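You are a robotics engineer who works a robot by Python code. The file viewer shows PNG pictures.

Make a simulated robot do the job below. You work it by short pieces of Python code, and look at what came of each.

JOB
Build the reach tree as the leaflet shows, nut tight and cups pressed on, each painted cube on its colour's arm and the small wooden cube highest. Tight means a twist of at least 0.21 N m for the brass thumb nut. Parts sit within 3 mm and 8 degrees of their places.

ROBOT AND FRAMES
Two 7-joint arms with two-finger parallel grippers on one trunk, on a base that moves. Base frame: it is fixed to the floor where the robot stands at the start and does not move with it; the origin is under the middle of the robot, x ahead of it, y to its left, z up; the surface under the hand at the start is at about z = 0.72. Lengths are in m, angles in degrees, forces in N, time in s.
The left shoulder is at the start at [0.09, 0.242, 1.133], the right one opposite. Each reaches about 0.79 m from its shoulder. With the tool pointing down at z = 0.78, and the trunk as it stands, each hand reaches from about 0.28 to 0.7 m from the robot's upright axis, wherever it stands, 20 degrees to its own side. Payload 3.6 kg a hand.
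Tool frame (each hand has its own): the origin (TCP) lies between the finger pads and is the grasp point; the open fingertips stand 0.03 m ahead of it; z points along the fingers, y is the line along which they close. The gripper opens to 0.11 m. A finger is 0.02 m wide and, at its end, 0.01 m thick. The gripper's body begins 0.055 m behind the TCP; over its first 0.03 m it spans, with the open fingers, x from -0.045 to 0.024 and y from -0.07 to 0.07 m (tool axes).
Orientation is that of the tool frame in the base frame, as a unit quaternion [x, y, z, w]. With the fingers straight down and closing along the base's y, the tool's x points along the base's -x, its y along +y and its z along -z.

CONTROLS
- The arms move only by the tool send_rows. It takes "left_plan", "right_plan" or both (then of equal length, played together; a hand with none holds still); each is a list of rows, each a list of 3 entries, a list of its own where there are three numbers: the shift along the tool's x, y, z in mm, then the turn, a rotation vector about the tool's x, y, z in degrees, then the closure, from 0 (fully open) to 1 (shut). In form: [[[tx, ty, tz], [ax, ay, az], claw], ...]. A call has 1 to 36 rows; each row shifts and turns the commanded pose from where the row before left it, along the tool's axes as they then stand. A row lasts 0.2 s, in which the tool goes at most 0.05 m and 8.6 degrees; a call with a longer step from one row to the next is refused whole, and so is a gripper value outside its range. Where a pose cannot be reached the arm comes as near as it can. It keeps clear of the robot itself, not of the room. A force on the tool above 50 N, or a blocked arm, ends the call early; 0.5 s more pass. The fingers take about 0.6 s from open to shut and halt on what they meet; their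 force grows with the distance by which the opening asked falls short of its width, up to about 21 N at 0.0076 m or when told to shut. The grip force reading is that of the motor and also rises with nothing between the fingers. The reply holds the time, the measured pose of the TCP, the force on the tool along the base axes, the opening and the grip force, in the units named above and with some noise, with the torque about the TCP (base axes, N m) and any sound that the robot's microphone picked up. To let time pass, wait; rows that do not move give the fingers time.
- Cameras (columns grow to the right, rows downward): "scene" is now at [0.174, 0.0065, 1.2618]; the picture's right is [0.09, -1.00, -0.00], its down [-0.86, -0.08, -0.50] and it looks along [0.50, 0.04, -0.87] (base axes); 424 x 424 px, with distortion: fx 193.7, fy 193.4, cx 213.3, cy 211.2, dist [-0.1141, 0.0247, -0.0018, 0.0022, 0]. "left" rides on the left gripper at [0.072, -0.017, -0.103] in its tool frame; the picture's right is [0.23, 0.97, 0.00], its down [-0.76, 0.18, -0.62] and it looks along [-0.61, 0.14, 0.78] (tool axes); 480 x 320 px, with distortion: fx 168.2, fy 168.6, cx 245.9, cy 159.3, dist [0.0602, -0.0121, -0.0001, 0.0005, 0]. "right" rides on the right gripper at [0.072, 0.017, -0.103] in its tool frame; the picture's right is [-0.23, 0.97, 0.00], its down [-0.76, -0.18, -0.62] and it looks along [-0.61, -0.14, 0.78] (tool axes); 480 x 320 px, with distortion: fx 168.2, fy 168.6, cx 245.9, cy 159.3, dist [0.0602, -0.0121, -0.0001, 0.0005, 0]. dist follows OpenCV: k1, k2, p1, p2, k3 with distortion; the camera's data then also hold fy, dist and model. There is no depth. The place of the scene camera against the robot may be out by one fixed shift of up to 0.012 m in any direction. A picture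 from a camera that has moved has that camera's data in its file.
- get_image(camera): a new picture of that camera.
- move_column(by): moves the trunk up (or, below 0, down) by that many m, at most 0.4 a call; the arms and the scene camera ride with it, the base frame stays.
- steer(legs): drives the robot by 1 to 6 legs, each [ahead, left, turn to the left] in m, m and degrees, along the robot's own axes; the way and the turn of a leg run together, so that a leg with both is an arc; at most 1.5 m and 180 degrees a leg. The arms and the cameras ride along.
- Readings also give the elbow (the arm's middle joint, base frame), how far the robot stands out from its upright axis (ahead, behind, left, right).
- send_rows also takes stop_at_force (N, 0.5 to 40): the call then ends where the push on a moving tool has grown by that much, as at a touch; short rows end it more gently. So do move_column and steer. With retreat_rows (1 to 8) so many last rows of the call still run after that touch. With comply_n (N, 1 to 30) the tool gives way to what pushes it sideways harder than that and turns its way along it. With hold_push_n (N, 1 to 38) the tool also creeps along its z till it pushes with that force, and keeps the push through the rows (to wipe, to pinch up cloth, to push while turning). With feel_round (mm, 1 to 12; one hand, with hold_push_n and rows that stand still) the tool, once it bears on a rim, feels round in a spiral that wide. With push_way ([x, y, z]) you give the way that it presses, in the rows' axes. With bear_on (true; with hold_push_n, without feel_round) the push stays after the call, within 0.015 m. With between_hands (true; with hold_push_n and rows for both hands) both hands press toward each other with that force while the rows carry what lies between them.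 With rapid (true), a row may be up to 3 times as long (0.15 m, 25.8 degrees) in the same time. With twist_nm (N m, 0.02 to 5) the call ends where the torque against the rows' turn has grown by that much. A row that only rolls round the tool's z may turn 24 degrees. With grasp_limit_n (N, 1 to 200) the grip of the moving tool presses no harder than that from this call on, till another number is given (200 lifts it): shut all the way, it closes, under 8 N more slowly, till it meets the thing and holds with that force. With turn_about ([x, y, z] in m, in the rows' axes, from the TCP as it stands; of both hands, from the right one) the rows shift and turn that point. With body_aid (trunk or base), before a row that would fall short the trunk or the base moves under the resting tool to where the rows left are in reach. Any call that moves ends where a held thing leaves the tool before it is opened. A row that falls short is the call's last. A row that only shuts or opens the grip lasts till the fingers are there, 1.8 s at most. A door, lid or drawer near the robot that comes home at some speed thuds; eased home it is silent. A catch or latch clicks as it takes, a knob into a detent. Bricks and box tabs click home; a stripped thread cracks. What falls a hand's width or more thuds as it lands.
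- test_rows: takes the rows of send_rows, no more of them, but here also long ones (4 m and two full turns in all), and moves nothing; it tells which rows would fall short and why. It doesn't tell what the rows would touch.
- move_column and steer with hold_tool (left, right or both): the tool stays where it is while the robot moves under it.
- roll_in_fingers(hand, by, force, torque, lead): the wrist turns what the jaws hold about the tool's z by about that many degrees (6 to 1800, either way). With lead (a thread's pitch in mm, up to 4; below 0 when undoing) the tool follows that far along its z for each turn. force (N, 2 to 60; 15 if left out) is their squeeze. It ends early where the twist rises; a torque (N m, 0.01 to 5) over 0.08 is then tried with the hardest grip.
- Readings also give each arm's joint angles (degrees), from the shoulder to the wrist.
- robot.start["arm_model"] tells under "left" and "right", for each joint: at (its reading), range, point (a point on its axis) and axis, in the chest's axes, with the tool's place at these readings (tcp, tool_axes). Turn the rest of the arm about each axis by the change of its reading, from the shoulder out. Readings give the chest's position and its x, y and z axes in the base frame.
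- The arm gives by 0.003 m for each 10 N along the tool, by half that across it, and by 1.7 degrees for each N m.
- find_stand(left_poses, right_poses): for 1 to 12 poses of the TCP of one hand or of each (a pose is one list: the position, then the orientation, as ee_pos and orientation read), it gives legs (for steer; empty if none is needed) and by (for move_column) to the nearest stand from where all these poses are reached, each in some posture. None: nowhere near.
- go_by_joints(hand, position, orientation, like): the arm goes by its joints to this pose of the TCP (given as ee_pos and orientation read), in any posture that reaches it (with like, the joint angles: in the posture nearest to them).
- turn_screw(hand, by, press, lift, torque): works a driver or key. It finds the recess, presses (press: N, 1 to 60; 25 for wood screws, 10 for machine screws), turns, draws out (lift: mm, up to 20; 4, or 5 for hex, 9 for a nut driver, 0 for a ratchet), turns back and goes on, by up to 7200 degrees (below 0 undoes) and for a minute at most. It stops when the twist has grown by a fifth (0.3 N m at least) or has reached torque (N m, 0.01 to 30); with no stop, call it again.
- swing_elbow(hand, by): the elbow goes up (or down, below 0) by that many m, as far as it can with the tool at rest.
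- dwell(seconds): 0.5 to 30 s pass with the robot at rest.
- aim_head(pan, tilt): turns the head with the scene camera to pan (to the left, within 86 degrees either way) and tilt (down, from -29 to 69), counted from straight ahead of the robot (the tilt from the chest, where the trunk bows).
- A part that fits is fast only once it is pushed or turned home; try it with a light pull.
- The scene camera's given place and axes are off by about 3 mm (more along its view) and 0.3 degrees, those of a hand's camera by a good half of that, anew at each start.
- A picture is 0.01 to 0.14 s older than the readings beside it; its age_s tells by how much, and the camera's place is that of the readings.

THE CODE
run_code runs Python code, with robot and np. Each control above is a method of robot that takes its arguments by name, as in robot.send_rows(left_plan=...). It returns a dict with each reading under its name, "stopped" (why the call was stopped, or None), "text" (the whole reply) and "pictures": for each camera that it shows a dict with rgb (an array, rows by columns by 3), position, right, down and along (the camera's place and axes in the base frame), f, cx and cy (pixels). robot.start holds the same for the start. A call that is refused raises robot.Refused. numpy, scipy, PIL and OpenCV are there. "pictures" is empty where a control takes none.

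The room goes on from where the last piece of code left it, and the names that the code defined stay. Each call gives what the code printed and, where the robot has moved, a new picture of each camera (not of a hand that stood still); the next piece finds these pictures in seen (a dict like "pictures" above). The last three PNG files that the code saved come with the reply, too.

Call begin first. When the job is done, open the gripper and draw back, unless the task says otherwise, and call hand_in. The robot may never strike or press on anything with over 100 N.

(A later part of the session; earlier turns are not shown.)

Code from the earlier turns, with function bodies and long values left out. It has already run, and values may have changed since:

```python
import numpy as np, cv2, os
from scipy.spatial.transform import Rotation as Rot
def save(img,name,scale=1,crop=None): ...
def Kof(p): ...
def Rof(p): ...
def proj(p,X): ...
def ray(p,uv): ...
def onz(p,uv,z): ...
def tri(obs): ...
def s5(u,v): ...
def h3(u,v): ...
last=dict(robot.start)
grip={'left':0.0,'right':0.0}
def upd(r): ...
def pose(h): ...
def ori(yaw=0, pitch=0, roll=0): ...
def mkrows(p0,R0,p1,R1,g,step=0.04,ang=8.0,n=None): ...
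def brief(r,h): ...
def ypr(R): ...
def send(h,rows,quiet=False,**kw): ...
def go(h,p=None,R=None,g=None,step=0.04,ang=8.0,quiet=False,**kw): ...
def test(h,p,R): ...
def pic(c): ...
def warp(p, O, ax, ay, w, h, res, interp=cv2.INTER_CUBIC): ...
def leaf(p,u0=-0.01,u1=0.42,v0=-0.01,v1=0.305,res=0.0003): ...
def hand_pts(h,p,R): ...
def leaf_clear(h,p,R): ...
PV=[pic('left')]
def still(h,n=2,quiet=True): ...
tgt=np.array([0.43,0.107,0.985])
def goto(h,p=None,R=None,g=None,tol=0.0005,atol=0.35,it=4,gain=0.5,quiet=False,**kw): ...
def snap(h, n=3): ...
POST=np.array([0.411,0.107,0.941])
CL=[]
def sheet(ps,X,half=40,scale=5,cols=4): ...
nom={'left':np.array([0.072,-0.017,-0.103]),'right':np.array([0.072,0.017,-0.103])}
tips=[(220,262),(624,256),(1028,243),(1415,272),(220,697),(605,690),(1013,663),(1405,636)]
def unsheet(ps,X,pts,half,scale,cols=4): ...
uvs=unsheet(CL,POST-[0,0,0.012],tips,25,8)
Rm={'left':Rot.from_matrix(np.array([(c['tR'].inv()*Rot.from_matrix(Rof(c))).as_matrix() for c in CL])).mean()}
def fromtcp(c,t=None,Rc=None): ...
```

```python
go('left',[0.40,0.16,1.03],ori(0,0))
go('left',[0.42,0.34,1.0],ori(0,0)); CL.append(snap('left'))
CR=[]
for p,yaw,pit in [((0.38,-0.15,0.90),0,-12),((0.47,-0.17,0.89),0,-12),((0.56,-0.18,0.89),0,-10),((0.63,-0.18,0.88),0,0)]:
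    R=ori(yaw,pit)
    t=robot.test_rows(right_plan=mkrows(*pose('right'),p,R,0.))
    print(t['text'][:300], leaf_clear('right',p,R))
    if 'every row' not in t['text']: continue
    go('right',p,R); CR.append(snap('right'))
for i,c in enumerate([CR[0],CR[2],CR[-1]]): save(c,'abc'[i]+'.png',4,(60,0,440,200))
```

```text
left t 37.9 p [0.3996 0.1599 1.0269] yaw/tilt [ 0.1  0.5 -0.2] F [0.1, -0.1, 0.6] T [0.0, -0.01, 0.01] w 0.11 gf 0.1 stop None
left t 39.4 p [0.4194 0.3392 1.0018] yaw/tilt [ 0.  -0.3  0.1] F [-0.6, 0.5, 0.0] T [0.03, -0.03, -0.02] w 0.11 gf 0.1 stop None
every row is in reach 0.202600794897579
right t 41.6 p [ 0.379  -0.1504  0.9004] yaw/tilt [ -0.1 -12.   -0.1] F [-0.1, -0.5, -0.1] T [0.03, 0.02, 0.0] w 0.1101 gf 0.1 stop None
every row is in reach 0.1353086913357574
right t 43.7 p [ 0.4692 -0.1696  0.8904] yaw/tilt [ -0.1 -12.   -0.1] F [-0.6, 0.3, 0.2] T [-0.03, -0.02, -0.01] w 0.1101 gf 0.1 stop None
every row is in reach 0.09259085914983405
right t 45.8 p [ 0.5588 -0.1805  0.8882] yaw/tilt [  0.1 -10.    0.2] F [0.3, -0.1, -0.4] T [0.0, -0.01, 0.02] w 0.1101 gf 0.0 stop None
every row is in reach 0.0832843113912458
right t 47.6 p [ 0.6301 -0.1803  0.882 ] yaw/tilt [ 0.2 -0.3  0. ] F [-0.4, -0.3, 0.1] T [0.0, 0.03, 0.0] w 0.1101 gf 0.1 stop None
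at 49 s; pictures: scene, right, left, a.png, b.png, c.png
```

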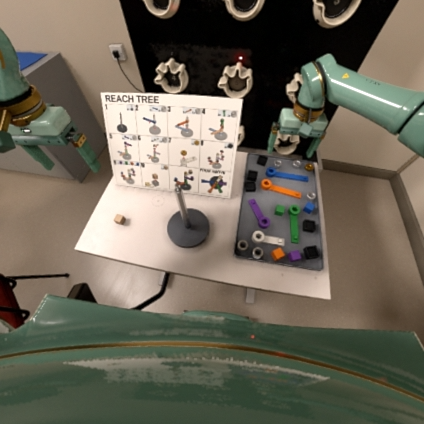

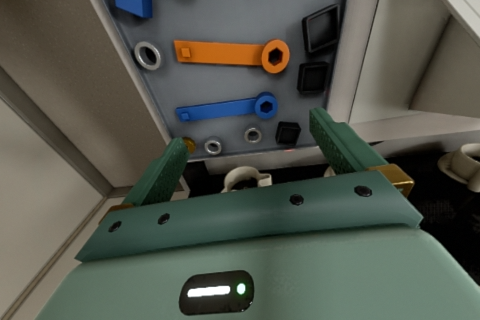

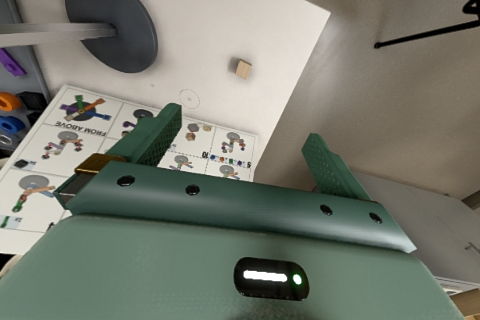

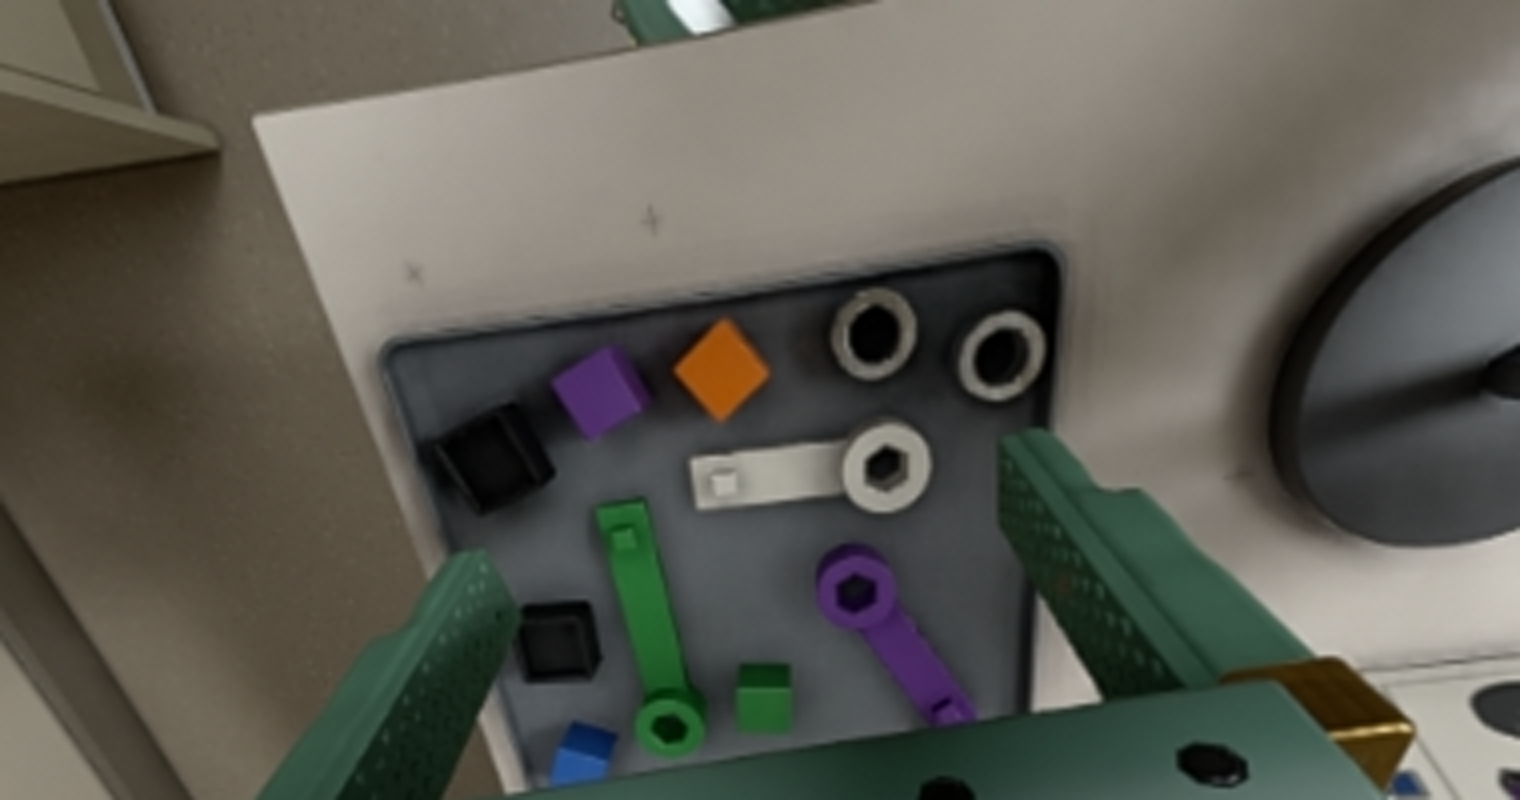

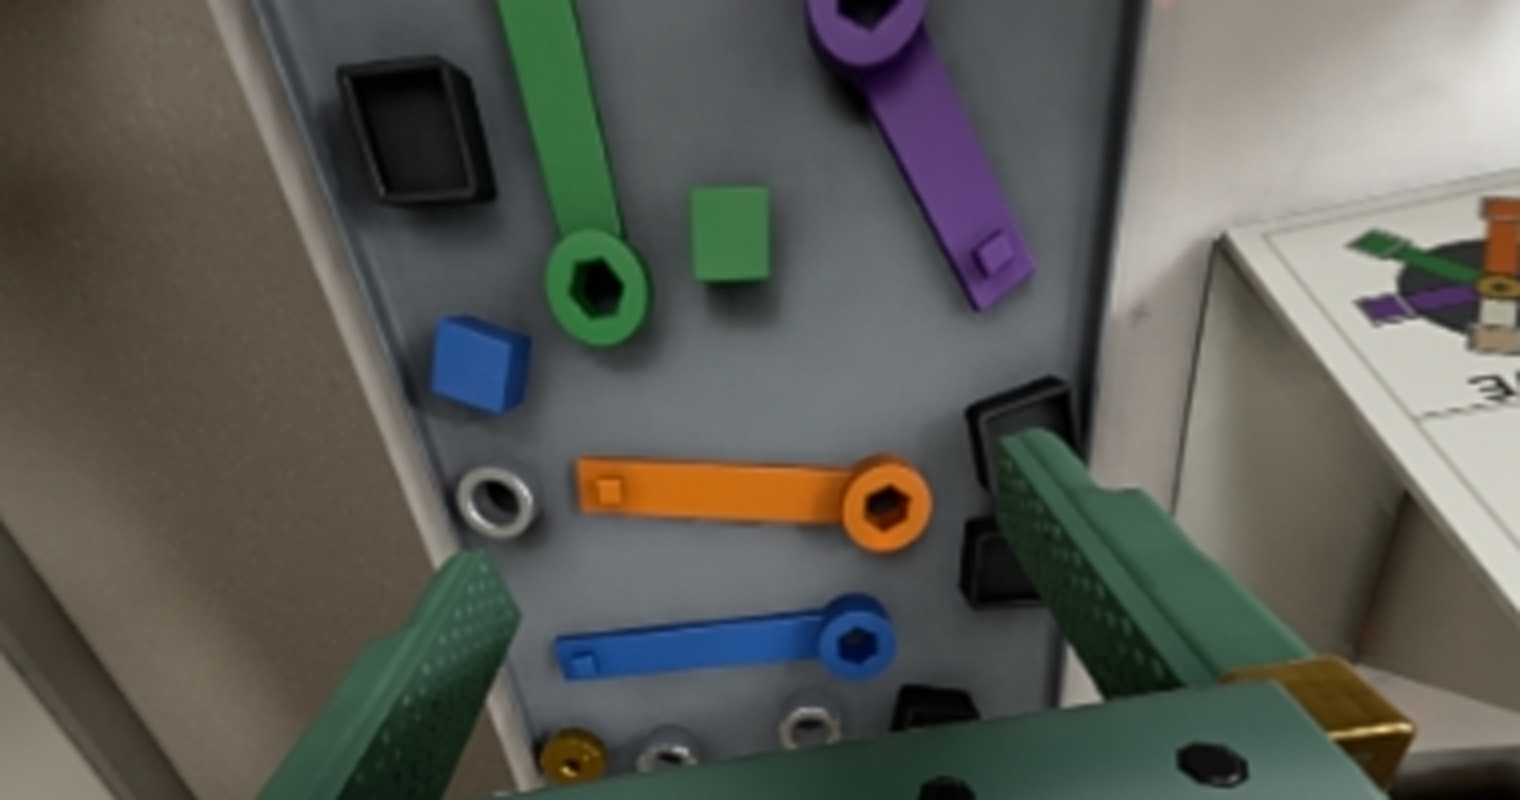

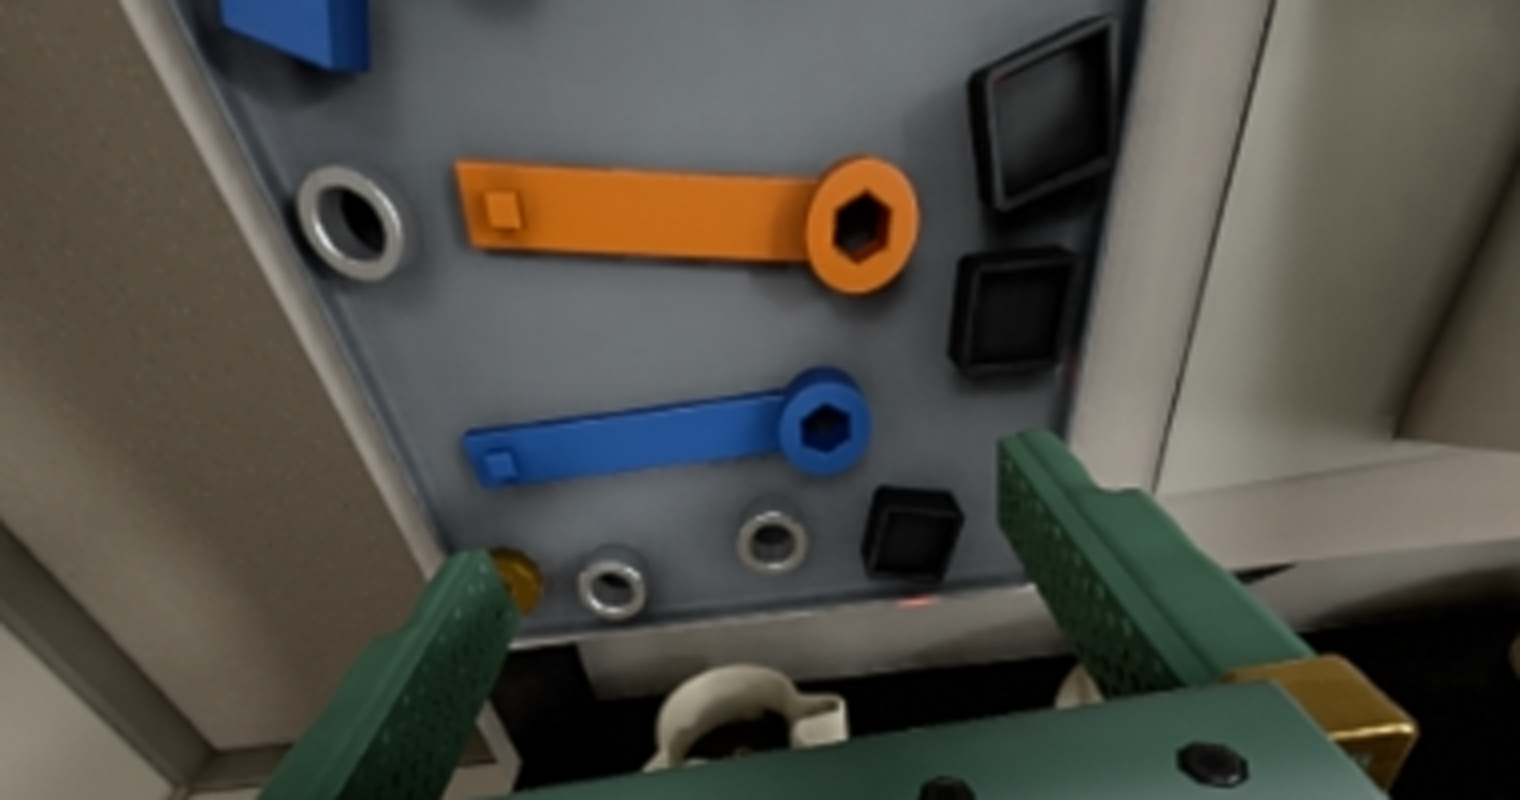

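```python
def ok(h,p,R):
    t=robot.test_rows(**{h+'_plan':mkrows(*pose(h),p,R,0.)[:36]})
    if 'every row' not in t['text']: print(p,ypr(R),t['text'][:500]); return False
    return True
for p,yaw,pit in [((0.66,-0.20,0.85),0,-12),((0.60,-0.17,0.88),45,-10),((0.54,-0.15,0.88),90,-10),((0.44,-0.15,0.88),90,-10),((0.42,-0.15,0.90),135,-10),((0.42,-0.17,0.88),45,10),((0.44,-0.20,0.88),-45,-10),((0.54,-0.22,0.9),-45,-10),((0.45,-0.17,0.92),0,15)]:
    R=ori(yaw,pit)
    if leaf_clear('right',p,R)<0.03 or not ok('right',p,R): continue
    r=go('right',p,R); CR.append(snap('right')); print(last['right_joint angles'])
print(len(CR))
save(np.vstack([np.hstack([c['rgb'][:220] for c in CR[i:i+3]]) for i in range(4,len(CR)-2,3)]),'a.png')
```

```text
(0.66, -0.2, 0.85) [  0. -12.   0.] right hand would fall short: row 1, 2 (row 1: joint 7 at its end (1 is at the shoulder); short by 0.018 m and 4.0 degrees; the last pose is in reach with the trunk moved by -0.15 m; with body_aid the robot looks for a place from which the rows are in reach)
(0.6, -0.17, 0.88) [ 45. -10.   0.] right hand would fall short: row 1, 2, 3, 4, 5, 6 (row 1: joint 7 at its end (1 is at the shoulder); short by 0.002 m and 3.0 degrees; another posture of the arm reaches the last pose; with body_aid the robot looks for a place from which the rows are in reach)
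(0.54, -0.15, 0.88) [ 90. -10.  -0.] right hand would fall short: row 2, 3, 4, 5, 6, 7, 8, 9, 10, 11, 12 (row 2: joint 7 at its end (1 is at the shoulder); short by 0.007 m and 7.0 degrees; another posture of the arm reaches the last pose; with body_aid the robot looks for a place from which the rows are in reach)
(0.44, -0.15, 0.88) [ 90. -10.  -0.] right hand would fall short: row 2, 3, 4, 5, 6, 7, 8, 9, 10, 11, 12 (row 2: joint 7 at its end (1 is at the shoulder); short by 0.009 m and 4.0 degrees; another posture of the arm reaches the last pose; with body_aid the robot looks for a place from which the rows are in reach)
(0.42, -0.15, 0.9) [135. -10.   0.] right hand would fall short: row 2, 3, 4, 5, 6, 7, 8, 9, 10, 11, 12, 13, 14, 15, 16, 17 (row 2: joint 7 at its end (1 is at the shoulder); short by 0.011 m and 7.0 degrees; another posture of the arm reaches the last pose; with body_aid the robot looks for a place from which the rows are in reach)
right t 50.8 p [ 0.4182 -0.1702  0.8789] yaw/tilt [45.  10.2 -0.4] F [-0.5, 0.5, 0.0] T [-0.02, -0.01, 0.01] w 0.1101 gf 0.0 stop None
[95.1, 51.2, -97.3, 128.1, -132.4, 88.9, -172.2]
right t 54.5 p [ 0.4409 -0.1989  0.8801] yaw/tilt [-45.1 -10.4  -0.2] F [0.2, -0.7, -0.2] T [-0.02, -0.02, -0.01] w 0.1101 gf 0.0 stop None
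[86.4, 50.5, -84.1, 113.1, -123.5, 103.4, -105.6]
right t 56.4 p [ 0.5383 -0.2206  0.8974] yaw/tilt [-45.1 -10.    0.2] F [0.4, -0.4, -0.1] T [0.01, 0.01, 0.0] w 0.1101 gf 0.0 stop None
[92.9, 42.2, -86.3, 87.7, -119.8, 106.0, -123.6]
right t 59.3 p [ 0.4498 -0.1704  0.9221] yaw/tilt [-0.2 14.9 -0.2] F [-0.3, -0.2, 0.1] T [-0.03, 0.01, -0.02] w 0.1101 gf 0.1 stop None
[100.8, 46.5, -95.2, 127.0, -139.6, 100.9, -129.0]
8
at 60 s; pictures: scene, right, a.png
```

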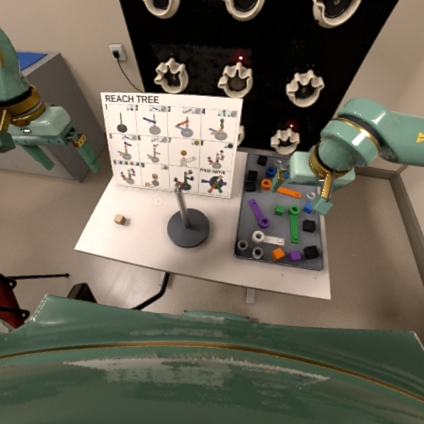

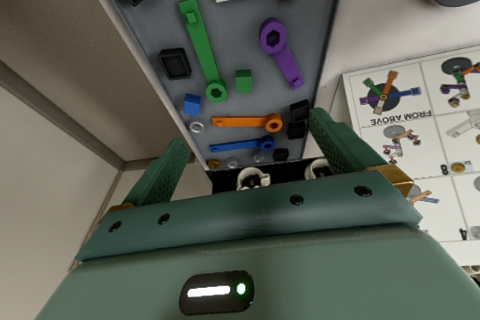

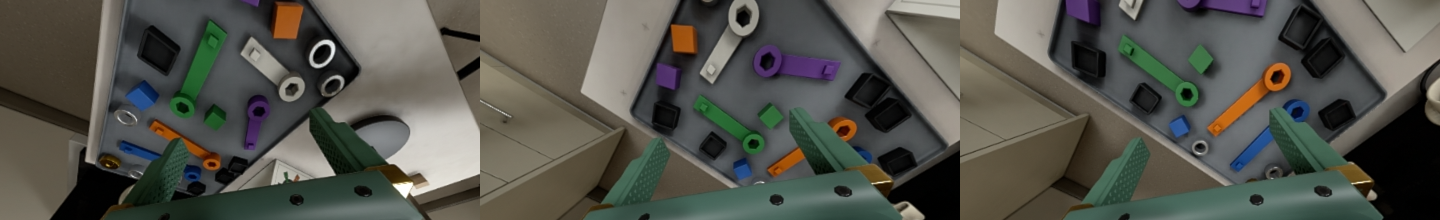

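```python
EX=np.array([1.,0,0]);EY=np.array([0,1.,0]);EZ=np.array([0,0,1.])
def top(p,c,half,res,hy=None):
    # top-down view about c: up = +x, right = -y
    hy=half if hy is None else hy
    c=np.array(c,float); return warp(p,c+EX*half+EY*hy,-EY,-EX,2*hy,2*half,res)
def untop(c,half,res,u,v,hy=None):
    hy=half if hy is None else hy
    return np.array(c,float)+EX*(half-(v+.5)*res)+EY*(hy-(u+.5)*res)
def grid(tiles,cols=4):
    tiles=list(tiles)
    while len(tiles)%cols: tiles.append(np.zeros_like(tiles[0]))
    return np.vstack([np.hstack(tiles[i:i+cols]) for i in range(0,len(tiles),cols)])
def cross(im,col=(255,0,0)):
    im=im.copy(); h,w=im.shape[:2]; cv2.drawMarker(im,(w//2,h//2),col,cv2.MARKER_CROSS,14,1); return im
save(grid([cross(top(c,[0.4126,0.1087,0.918],0.02,0.0001)) for c in CL[:8]]),'a.png')
save(top(CR[1],[0.45,-0.16,0.735],0.15,0.0003,0.18),'b.png')
save(top(CR[3],[0.64,-0.17,0.735],0.11,0.0003,0.18),'c.png')
```

```text
at 60 s; pictures: a.png, b.png, c.png
```

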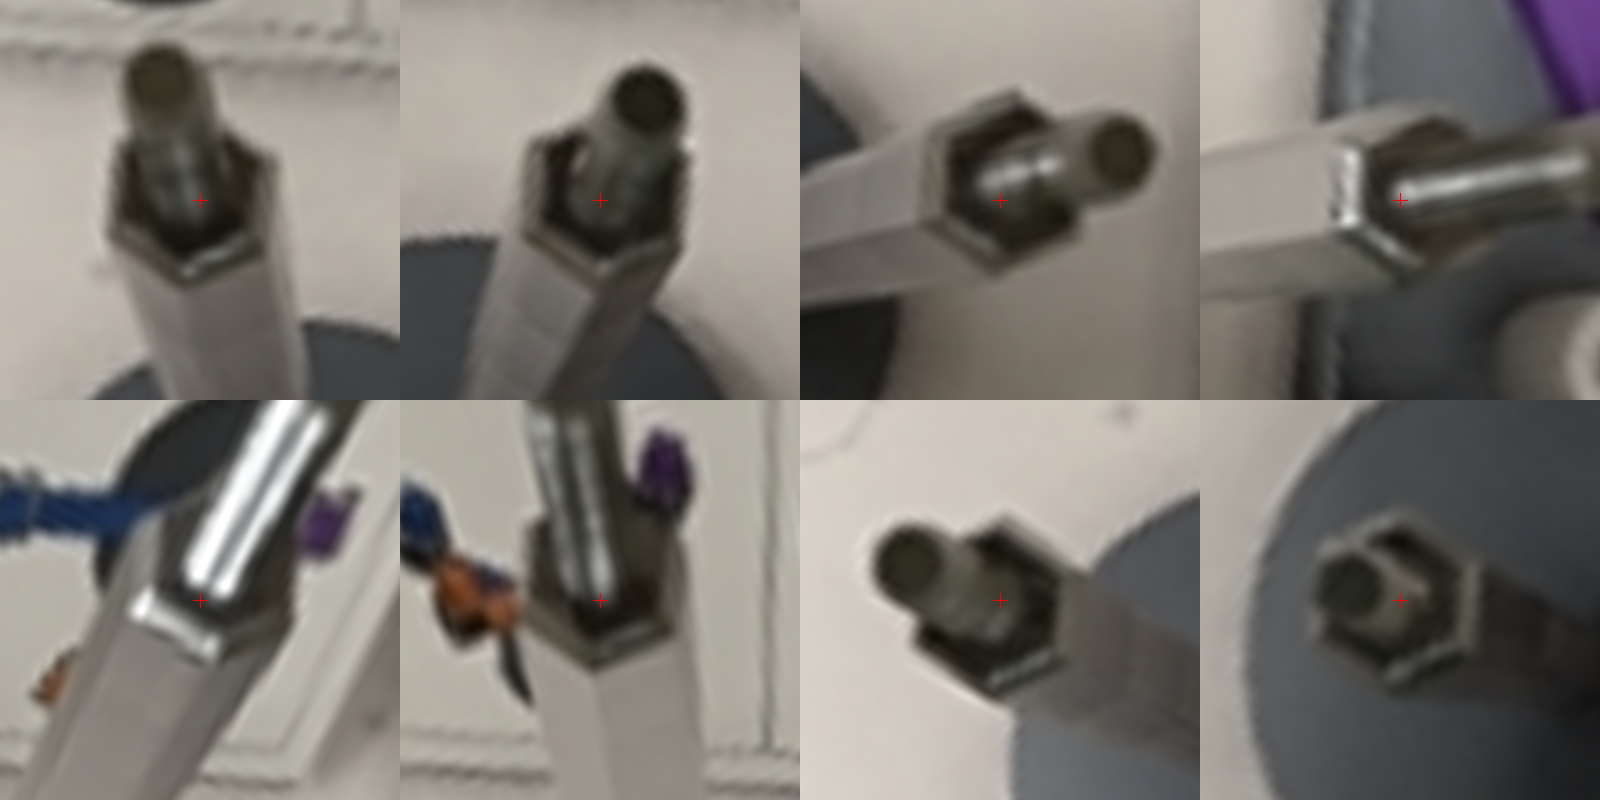

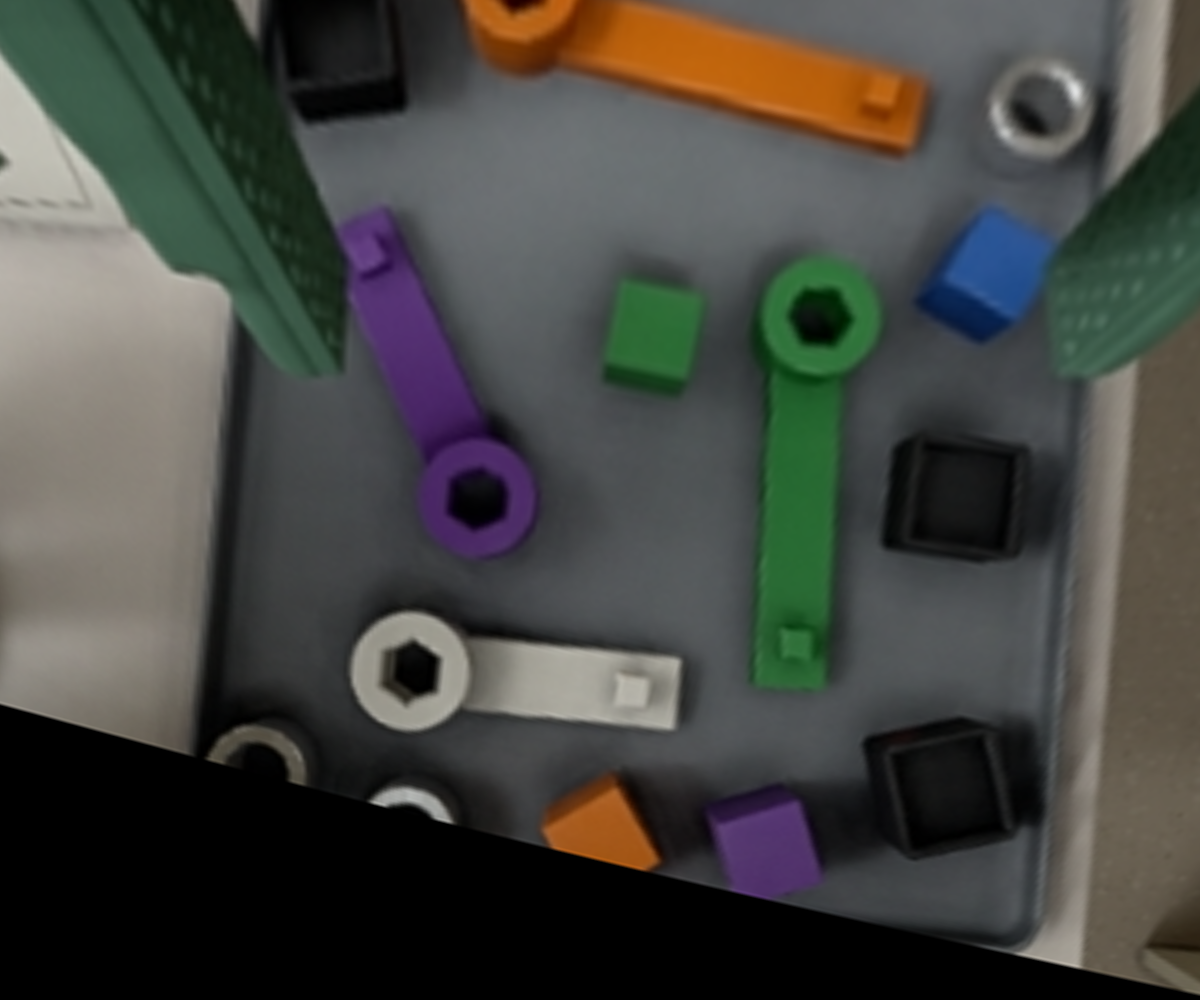

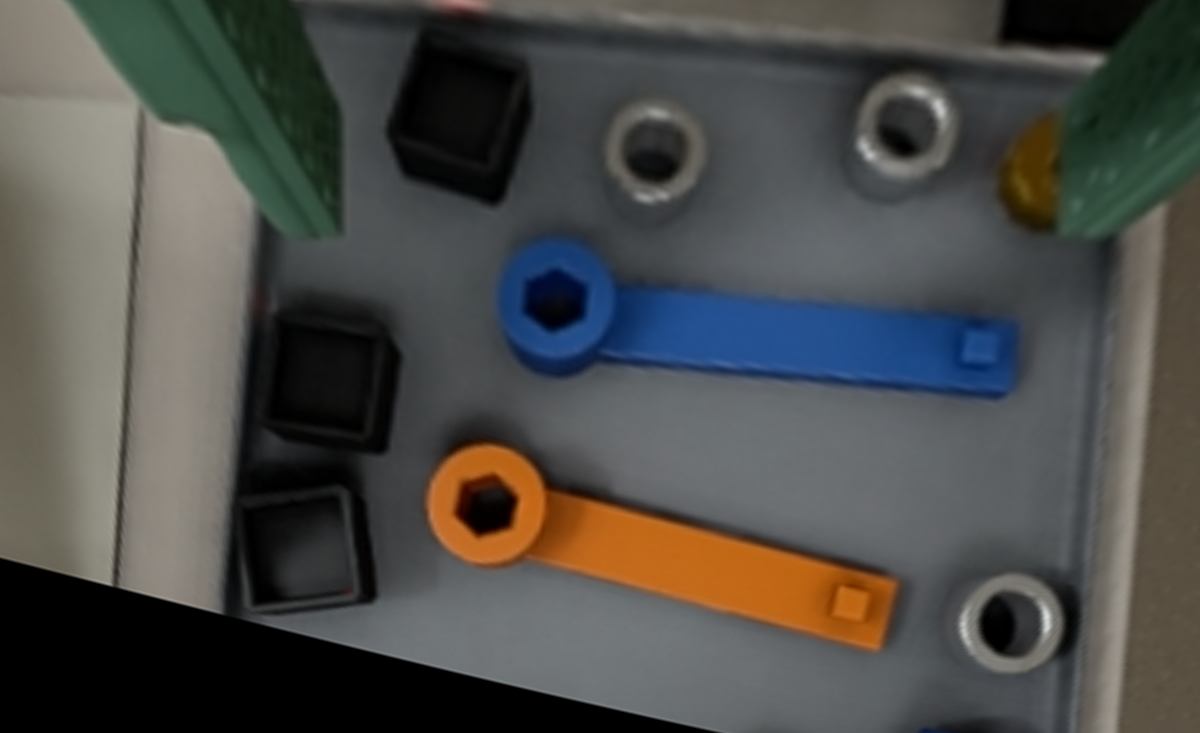

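```python
from scipy.optimize import least_squares
from scipy.ndimage import map_coordinates, gaussian_filter
def Rz(a): a=np.radians(a); return np.array([[np.cos(a),-np.sin(a),0],[np.sin(a),np.cos(a),0],[0,0,1.]])
def seg(a,b,n=6,m=0.15):
    a=np.array(a,float);b=np.array(b,float); t=np.linspace(m,1-m,n)[:,None]
    return np.hstack([a+(b-a)*t,np.tile((b-a)/np.linalg.norm(b-a),(n,1))])
def circ(r,z=0,n=36,a0=0,a1=360):
    a=np.radians(np.linspace(a0,a1,n,endpoint=(a1-a0)<360)); return np.c_[r*np.cos(a),r*np.sin(a),np.full(n,z),-np.sin(a),np.cos(a),np.zeros(n)]
def poly(k,af,z=0,n=4,m=0.2):
    r=af/2/np.cos(np.pi/k); a=(np.arange(k+1)+.5)*2*np.pi/k; V=np.c_[r*np.cos(a),r*np.sin(a),np.full(k+1,z)]
    return np.vstack([seg(V[i],V[i+1],n,m) for i in range(k)])
def place(E,c,R):
    if np.isscalar(R): R=Rz(R)
    if isinstance(R,Rot): R=R.as_matrix()
    return np.hstack([E[:,:3]@R.T+np.array(c),E[:,3:]@R.T])
MASK={}
def imf(p):
    if 'imf' not in p or p.get('imf_id')!=id(p['rgb']):
        p['imf']=gaussian_filter(np.sqrt(p['rgb'].astype(float)/255+0.01)*255,(0.4,0.4,0)); p['imf_id']=id(p['rgb'])
    return p['imf']
def search(p,E,rng=2.5,thr=4):
    uv=proj(p,E[:,:3]); t=proj(p,E[:,:3]+1e-4*E[:,3:])-uv; t/=np.linalg.norm(t,axis=1,keepdims=True)+1e-12; n=np.c_[-t[:,1],t[:,0]]
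    s=np.arange(-rng-0.5,rng+0.51,0.125); im=imf(p); acc=0
    for dt in(-0.7,0,0.7):
        Q=uv[:,None]+s[None,:,None]*n[:,None]+dt*t[:,None]
        acc=acc+np.stack([map_coordinates(im[...,c],[Q[...,1],Q[...,0]],order=3,mode='nearest',prefilter=True) for c in range(3)],-1)/3
    g=np.linalg.norm(acc[:,8:]-acc[:,:-8],axis=-1); ss=s[4:-4]
    k=np.argmax(g*(1-0.35*(ss/rng)**2),1)
    for i in range(len(k)):
        while 0<k[i]<len(ss)-1 and max(g[i,k[i]-1],g[i,k[i]+1])>g[i,k[i]]: k[i]+=1 if g[i,k[i]+1]>g[i,k[i]-1] else -1
    gm=g[np.arange(len(k)),k]
    H,W=im.shape[:2]
    good=(k>0)&(k<len(ss)-1)&(gm>thr)&(uv[:,0]>3)&(uv[:,0]<W-4)&(uv[:,1]>3)&(uv[:,1]<H-4)
    if p.get('mask') is not None:
        good&=p['mask'][np.clip(uv[:,1].round().astype(int),0,H-1),np.clip(uv[:,0].round().astype(int),0,W-1)]
    return uv+ss[k][:,None]*n,n,good,gm
def fit(views,model,x0,free=None,rngs=(3,2,1.5,1.2),prior=None,thr=4,verbose=False):
    x=np.array(x0,float); free=list(range(len(x))) if free is None else list(free)
    for rng in rngs:
        obs=[search(p,model(x,p),rng,thr) for p in views]
        def res(y):
            z=x.copy(); z[free]=y; out=[]
            for p,(q,n,g,gm) in zip(views,obs): out.append((((proj(p,model(z,p)[:,:3])-q)*n).sum(1))[g])
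            if prior is not None: out.append(np.atleast_1d(prior(z)))
            return np.concatenate(out)
        if sum(o[2].sum() for o in obs)<len(free)+2: return x,9,0
        s=least_squares(res,x[free],loss='soft_l1',f_scale=0.25,x_scale='jac'); x[free]=s.x
    return x,float(np.median(np.abs(s.fun))),float(np.mean(np.concatenate([o[2] for o in obs])))
def overlay(p,E,scale=8,half=35,ctr=None,col=(255,0,0)):
    uv=proj(p,E[:,:3]); c=np.round(uv.mean(0) if ctr is None else proj(p,ctr)[0]).astype(int); c=np.clip(c,-100,[580,420])
    hx,hy=(half,half) if np.isscalar(half) else half
    im=cv2.copyMakeBorder(p['rgb'],300,300,300,300,cv2.BORDER_CONSTANT)[c[1]+300-hy:c[1]+300+hy,c[0]+300-hx:c[0]+300+hx]
    im=cv2.resize(im,None,fx=scale,fy=scale,interpolation=cv2.INTER_CUBIC)
    for u,v in uv:
        if abs(u)<2000 and abs(v)<2000: cv2.circle(im,(int(round(((u-c[0]+hx+.5)*scale-.5)*4)),int(round(((v-c[1]+hy+.5)*scale-.5)*4))),5,col,-1,cv2.LINE_AA,2)
    return im
m=np.ones((320,480),np.uint8)
cv2.fillPoly(m,[np.array([(0,320),(70,230),(100,205),(150,155),(172,133),(184,133),(195,155),(180,188),(332,168),(305,130),(305,105),(325,103),(350,120),(385,160),(420,175),(480,260),(480,320)])],0); MASK['right']=m>0
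m=np.ones((320,480),np.uint8)
cv2.fillPoly(m,[np.array([(0,320),(0,270),(50,190),(80,150),(105,148),(140,112),(170,99),(186,102),(186,130),(165,165),(312,188),(298,150),(309,128),(325,130),(345,152),(380,198),(480,290),(480,320)])],0); MASK['left']=m>0
for c in CR+CL: c['mask']=MASK[c['hand']]
def back(p,c,half,res,u,v,hy): return proj(p,untop(c,half,res,u,v,hy))[0]
b_=lambda u,v,z: onz(CR[1],back(CR[1],[0.45,-0.16,0.735],0.15,0.0003,u,v,0.18),z)[0]
c_=lambda u,v,z: onz(CR[3],back(CR[3],[0.64,-0.17,0.735],0.11,0.0003,u,v,0.18),z)[0]
ARM0={'blue':(c_(556,298,.744),c_(980,346,.738)),'orange':(c_(487,505,.744),c_(851,603,.738)),'green':(b_(820,317,.744),b_(796,645,.738)),'purple':(b_(478,498,.744),b_(368,250,.738)),'white':(b_(411,671,.744),b_(631,690,.738))}
def hubmodel(x,p=None): return place(np.vstack([circ(x[4],0,30),poly(6,x[5],0,3,0.25)]),x[:3],x[3])
def vis(p,X,r=12):
    u,v=proj(p,X)[0]
    return r<u<480-r and r<v<320-r and all(p['mask'][int(v+a),int(u+b)] for a in(-r+2,0,r-2) for b in(-r+2,0,r-2))
ARM={}
for k,(a,b) in ARM0.items():
    ang=np.degrees(np.arctan2(*(b-a)[[1,0]])); vs=[c for c in CR if vis(c,a)]
    x,e,g=fit(vs,hubmodel,[*a,ang,0.017,0.0165]); ARM[k]=x
    print(k,len(vs),x,e,g,'len',np.linalg.norm((b-a)[:2]),ang)
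save(grid([overlay(c,hubmodel(ARM['green']),8,22) for c in CR]),'a.png')
```

```text
blue 3 [  0.6569  -0.157    0.744  -95.2299   0.017    0.0165] 0.28381373454961856 0.9930555555555556 len 0.12605654988828366 -95.35873528153489
orange 5 [   0.5967   -0.1372    0.7467 -104.3454    0.017     0.0163] 0.3099924475098492 1.0 len 0.11084059694555619 -104.66734352868508
green 6 [  0.5007  -0.2235   0.7455 175.2024   0.0169   0.0159] 0.44401063536269214 0.9513888888888888 len 0.09561294972747808 176.70082552054782
purple 5 [ 0.4471 -0.125   0.7504 26.005   0.0164  0.0161] 0.4109553674786133 0.9541666666666667 len 0.08135749752707556 24.148686036267367
white 4 [  0.3995  -0.1053   0.7488 -97.4762   0.0169   0.0157] 0.2531885099881545 0.8385416666666666 len 0.0644703213500001 -95.45080254110299
at 60 s; pictures: a.png
```

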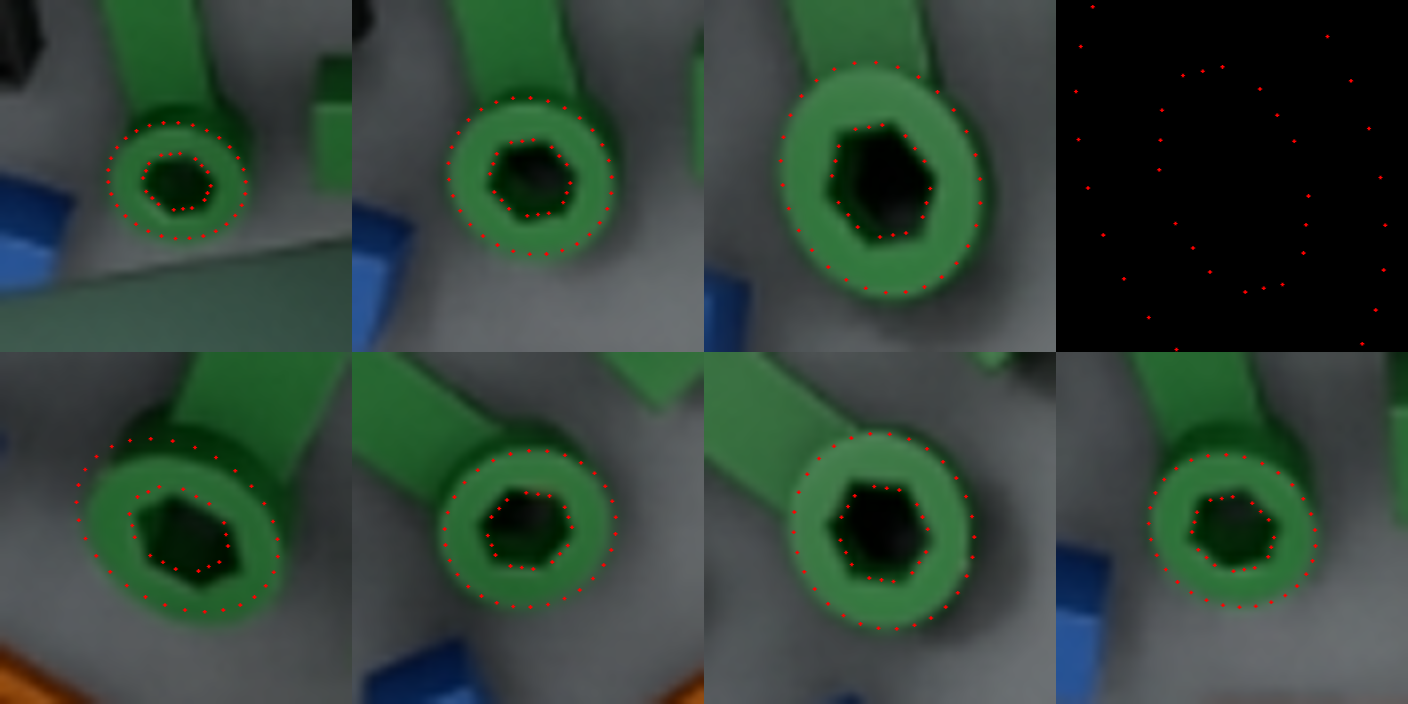

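```python
def imf(p):
    if 'imf' not in p or p.get('imf_id')!=id(p['rgb']):
        p['imf']=gaussian_filter(p['rgb'].astype(float),(0.4,0.4,0)); p['imf_id']=id(p['rgb'])
    return p['imf']
for c in CR+CL: c.pop('imf',None)
Rm['right']=Rot.from_matrix(np.array([(c['tR'].inv()*Rot.from_matrix(Rof(c))).as_matrix() for c in CR])).mean()
for c in CR: print(np.round((c['position']-c['tp']-c['tR'].apply(nom['right']))*1000,1), np.round(np.degrees((Rot.from_matrix(Rof(c))*(c['tR']*Rm['right']).inv()).as_rotvec()),2))
FEAT={}
for k,(a,b) in ARM0.items():
    x=ARM[k]; FEAT['hub_'+k]=(np.array([x[0],x[1],x[2]]),x[3],np.vstack([circ(0.0169,0,30),poly(6,0.0163,0,3,0.25)]))
    FEAT['peg_'+k]=(b,x[3],poly(4,0.0095,0,4,0.2))
for k,(u,v,a) in {'green':(655,325,-12),'blue':(995,262,-40),'purple':(770,848,15),'orange':(600,835,32)}.items():
    FEAT['cube_'+k]=(b_(u,v,0.749),a,poly(4,0.024,0,6,0.15))
OBS=[]; tiles=[]
for k,(X,a,E) in FEAT.items():
    for i,c in enumerate(CR):
        if not vis(c,X,8): continue
        x,e,g=fit([c],lambda x,p:place(E,x[:3],x[3]),[*X,a],[0,1,3] if 'cube' in k else [0,1],rngs=(3.5,2.5,1.5,1.2),thr=3)
        if e<0.25 and g>0.7: OBS.append((i,k,proj(c,x[:3])[0])); tiles.append(overlay(c,place(E,x[:3],x[3]),4,18))
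print(len(OBS)); save(grid(tiles,10),'a.png')
def corr(c,y,src):
    h=c['hand']
    if src=='tcp': p0=c['tp']; R0=c['tR']
    else: R0=Rot.from_matrix(Rof(c))*Rm[h].inv(); p0=c['position']-R0.apply(nom[h])
    q=dict(c); q['position']=p0+R0.apply(nom[h]+y[:3]*1e-3)
    q['right'],q['down'],q['along']=(R0*Rot.from_rotvec(np.radians(y[3:6]))*Rm[h]).as_matrix().T
    return q
def BA(views,OBS,X0,src):
    keys=[k for k in X0 if sum(o[1]==k for o in OBS)>=2]; ob=[o for o in OBS if o[1] in keys]
    def res(y):
        vs=[corr(c,y,src) for c in views]; Xs=dict(zip(keys,y[6:].reshape(-1,3)))
        return np.concatenate([proj(vs[i],Xs[k])[0]-uv for i,k,uv in ob]+[y[:3]/2*0.2,y[3:6]/0.2*0.2])
    s=least_squares(res,np.r_[np.zeros(6),np.concatenate([X0[k] for k in keys])],loss='soft_l1',f_scale=0.3,x_scale='jac')
    r=s.fun[:-6].reshape(-1,2)
    print(src,'mount',s.x[:6],'rms',np.sqrt((r**2).mean()),'med',np.median(np.abs(r)))
    print([np.round(r[[o[0]==i for o in ob]].mean(0),1).tolist() for i in range(len(views)) if any(o[0]==i for o in ob)])
    return s.x[:6],dict(zip(keys,s.x[6:].reshape(-1,3)))
for src in('cam','tcp'):
    y,Xs=BA(CR,OBS,{k:v[0] for k,v in FEAT.items()},src)
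    for k in Xs: print('  ',k,Xs[k])
```

```text
[0.3 0.4 1. ] [ 0.07 -0.1   0.14]
[ 0.3 -0.7  0.6] [-0.01 -0.02  0.08]
[ 0.4 -1.2  3. ] [-0.07  0.1  -0.  ]
[-2.9 -1.1  1. ] [ 0.01 -0.06 -0.04]
[ 1.1 -1.   0.8] [0.12 0.06 0.01]
[-0.7 -0.4  0.3] [-0.13  0.01 -0.06]
[ 0.9 -0.7  2.1] [ 0.1   0.09 -0.07]
[ 0.1 -0.3  0.1] [-0.    0.07 -0.02]
40
cam mount [ 2.03    2.246   3.5631 -0.003  -0.204   0.1747] rms 0.41936823748312224 med 0.11480276185696425
[[0.0, 0.1], [0.0, 0.1], [0.2, -0.1], [-0.7, 0.2], [-0.0, -0.1], [0.1, -0.0], [-0.3, -0.1], [0.0, 0.2]]
   hub_blue [ 0.6547 -0.1551  0.7428]
   peg_blue [ 0.643  -0.286   0.7343]
   hub_orange [ 0.5959 -0.1351  0.7438]
   peg_orange [ 0.5671 -0.2406  0.7387]
   hub_green [ 0.4996 -0.2211  0.7432]
   hub_purple [ 0.4476 -0.1224  0.7434]
   hub_white [ 0.398  -0.1033  0.7441]
   peg_white [ 0.3913 -0.1673  0.7377]
   cube_green [ 0.4949 -0.1729  0.748 ]
   cube_blue [ 0.513  -0.2704  0.7481]
tcp mount [ 1.9377 -0.7935 -0.7369 -0.4657 -0.0396 -0.12  ] rms 0.4694066002306229 med 0.1613865183346519
[[0.8, -0.0], [-0.1, 0.0], [-0.2, 0.3], [-0.6, -0.4], [-0.0, -0.0], [-0.5, -0.2], [0.2, 0.0], [0.0, 0.0]]
   hub_blue [ 0.658  -0.1542  0.7416]
   peg_blue [ 0.647  -0.2868  0.7327]
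   hub_orange [ 0.5972 -0.1342  0.7432]
   peg_orange [ 0.569  -0.2408  0.7379]
   hub_green [ 0.4998 -0.2212  0.7446]
   hub_purple [ 0.4474 -0.1226  0.7458]
   hub_white [ 0.3976 -0.1027  0.7445]
   peg_white [ 0.3911 -0.1677  0.7402]
   cube_green [ 0.4949 -0.1728  0.7499]
   cube_blue [ 0.5126 -0.2708  0.7503]
at 60 s; pictures: a.png
```

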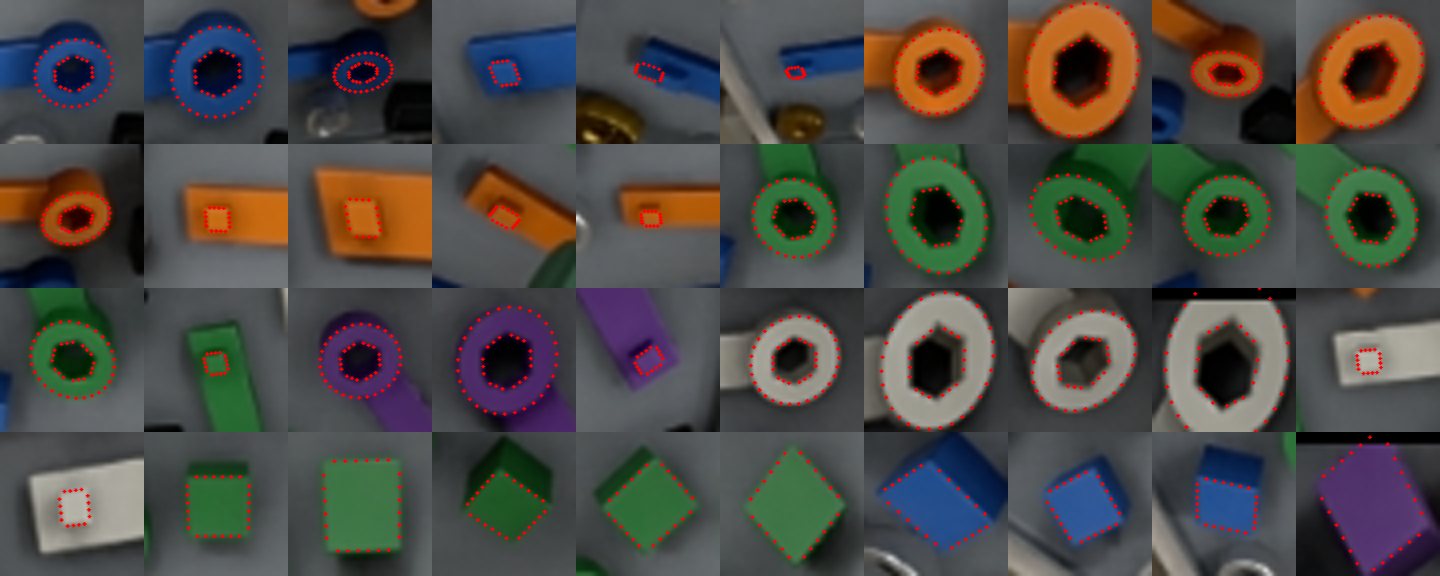

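```python
OB2=[o for o in OBS if not o[1].startswith('peg_blue') and not(o[1]=='peg_orange' and o[0] in(6,7))]
for src in('cam','tcp'):
    y,Xs=BA(CR,OB2,{k:v[0] for k,v in FEAT.items()},src)
    print({k:round(Xs[k][2],4) for k in Xs})
AM=robot.start['arm_model']
def fkc(h,q,full=False):
    m=AM[h]; R=np.eye(3); t=np.zeros(3); pts=[]; axs=[]
    for i in range(7):
        a=np.array(m['axis'][i]); a=a/np.linalg.norm(a); p=np.array(m['point'][i])
        pts.append(R@p+t); axs.append(R@a)
        Ri=Rot.from_rotvec(a*np.radians(q[i]-m['at'][i])).as_matrix()
        t=R@(p-Ri@p)+t; R=R@Ri
    T=np.array(m['tool_axes']).T
    out=(R@np.array(m['tcp'])+t,R@T)
    return out+(np.array(pts),np.array(axs)) if full else out
def chest(): return np.array(last['chest position']),np.array(last['chest axes']).T
def fk(h,q,ch=None):
    cp,cR=chest() if ch is None else ch; p,R,pts,axs=fkc(h,q,True)
    return cp+cR@p,Rot.from_matrix(cR@R),cp+pts@cR.T,axs@cR.T
for h in('left','right'):
    for cR in (np.array(last['chest axes']).T,np.array(last['chest axes'])):
        p,R,pts,_=fk(h,last[h+'_joint angles'],(np.array(last['chest position']),cR)); print(h,p,ypr(R),pose(h)[0],ypr(pose(h)[1]),pts[3],last[h+'_elbow'])
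```

```text
cam mount [ 2.3885  2.7394  3.3842  0.1007 -0.2784  0.2106] rms 0.19253693190545768 med 0.10094146993156983
[[0.1, 0.1], [0.0, 0.0], [0.2, -0.1], [0.0, 0.2], [-0.1, -0.1], [0.0, -0.0], [-0.3, -0.1], [0.1, 0.3]]
{'hub_blue': np.float64(0.7434), 'hub_orange': np.float64(0.7443), 'peg_orange': np.float64(0.7394), 'hub_green': np.float64(0.7434), 'hub_purple': np.float64(0.7439), 'hub_white': np.float64(0.7442), 'peg_white': np.float64(0.7381), 'cube_green': np.float64(0.7483), 'cube_blue': np.float64(0.7483)}
tcp mount [ 2.5725  0.1257 -0.6694 -0.2747 -0.1875 -0.048 ] rms 0.3349214777166375 med 0.14130997318569882
[[0.8, -0.1], [-0.1, -0.0], [-0.2, 0.3], [0.1, -0.6], [-0.1, -0.0], [-0.5, -0.2], [0.3, 0.0], [0.1, 0.1]]
{'hub_blue': np.float64(0.7425), 'hub_orange': np.float64(0.7439), 'peg_orange': np.float64(0.7384), 'hub_green': np.float64(0.7448), 'hub_purple': np.float64(0.7464), 'hub_white': np.float64(0.7445), 'peg_white': np.float64(0.7405), 'cube_green': np.float64(0.7501), 'cube_blue': np.float64(0.7505)}
left [0.4183 0.3408 1.0031] [ 0.0132 -0.3176  0.1633] [0.4191 0.3393 1.0018] [ 0.1149 -0.3437  0.1149] [0.2129 0.5305 1.123 ] [0.2128, 0.5292, 1.1232]
left [0.4435 0.3408 1.1468] [ 0.0119 22.2528  0.1699] [0.4191 0.3393 1.0018] [ 0.1149 -0.3437  0.1149] [0.2078 0.5305 1.1787] [0.2128, 0.5292, 1.1232]
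right [ 0.45   -0.1697  0.9233] [-0.1632 14.8745 -0.2279] [ 0.4501 -0.1704  0.9219] [-0.2044 14.8187 -0.2044] [ 0.3259 -0.4473  1.1301] [0.3244, -0.448, 1.1295]
right [ 0.5034 -0.1697  1.0852] [-0.2049 37.4448 -0.135 ] [ 0.4501 -0.1704  0.9219] [-0.2044 14.8187 -0.2044] [ 0.3095 -0.4473  1.2284] [0.3244, -0.448, 1.1295]
at 60 s; pictures: none, as the robot has not moved
```

```python
go('right',[0.42,-0.12,1.02],ori(0,0))
p,R=[0.39,0.09,1.08],ori(-90,70)
go('left',[0.40,0.30,1.08],ori(-30,20))
if ok('left',p,R):
    go('left',p,R)
G1=snap('left'); G1r=snap('right')
def truepose(c):
    h=c['hand']; R0=Rot.from_matrix(Rof(c))*Rm[h].inv(); return c['position']-R0.apply(nom[h]),R0
tp,tR=truepose(G1r)
def toolview(p,tp,tR,y):
    im=warp(p,tp+tR.apply([-0.1,y,-0.25]),tR.apply([1,0,0]),tR.apply([0,0,1]),0.24,0.3,0.0003)
    for x in np.arange(-0.1,0.14,0.02):
        u=int((x+0.1)/0.0003); cv2.line(im,(u,0),(u,12),(255,0,0),1); cv2.putText(im,'%d'%round(x*1000),(u+2,24),0,0.45,(255,0,0),1)
        for z in np.arange(-0.24,0.05,0.02): cv2.circle(im,(u,int((z+0.25)/0.0003)),1,(255,0,0),-1)
    for z in np.arange(-0.24,0.05,0.02):
        v=int((z+0.25)/0.0003); cv2.putText(im,'%d'%round(z*1000),(2,v),0,0.45,(255,0,0),1)
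    return im
save(np.hstack([toolview(G1,tp,tR,0.017),toolview(G1,tp,tR,0.06)]),'a.png')
```

```text
right t 61.4 p [ 0.4194 -0.1202  1.0199] yaw/tilt [ 0.   0.2 -0.2] F [0.0, -0.1, -0.5] T [0.02, 0.01, 0.01] w 0.1101 gf 0.1 stop None
left t 62.9 p [0.3989 0.3012 1.0802] yaw/tilt [-30.3  20.    0.2] F [-0.6, 0.5, 0.0] T [0.01, 0.02, 0.0] w 0.11 gf 0.0 stop None
left t 65.5 p [0.3916 0.0894 1.0792] yaw/tilt [-89.7  70.1  -0.1] F [0.6, -0.1, 0.4] T [0.0, -0.05, 0.0] w 0.11 gf 0.0 stop None
at 67 s; pictures: scene, right, left, a.png
```

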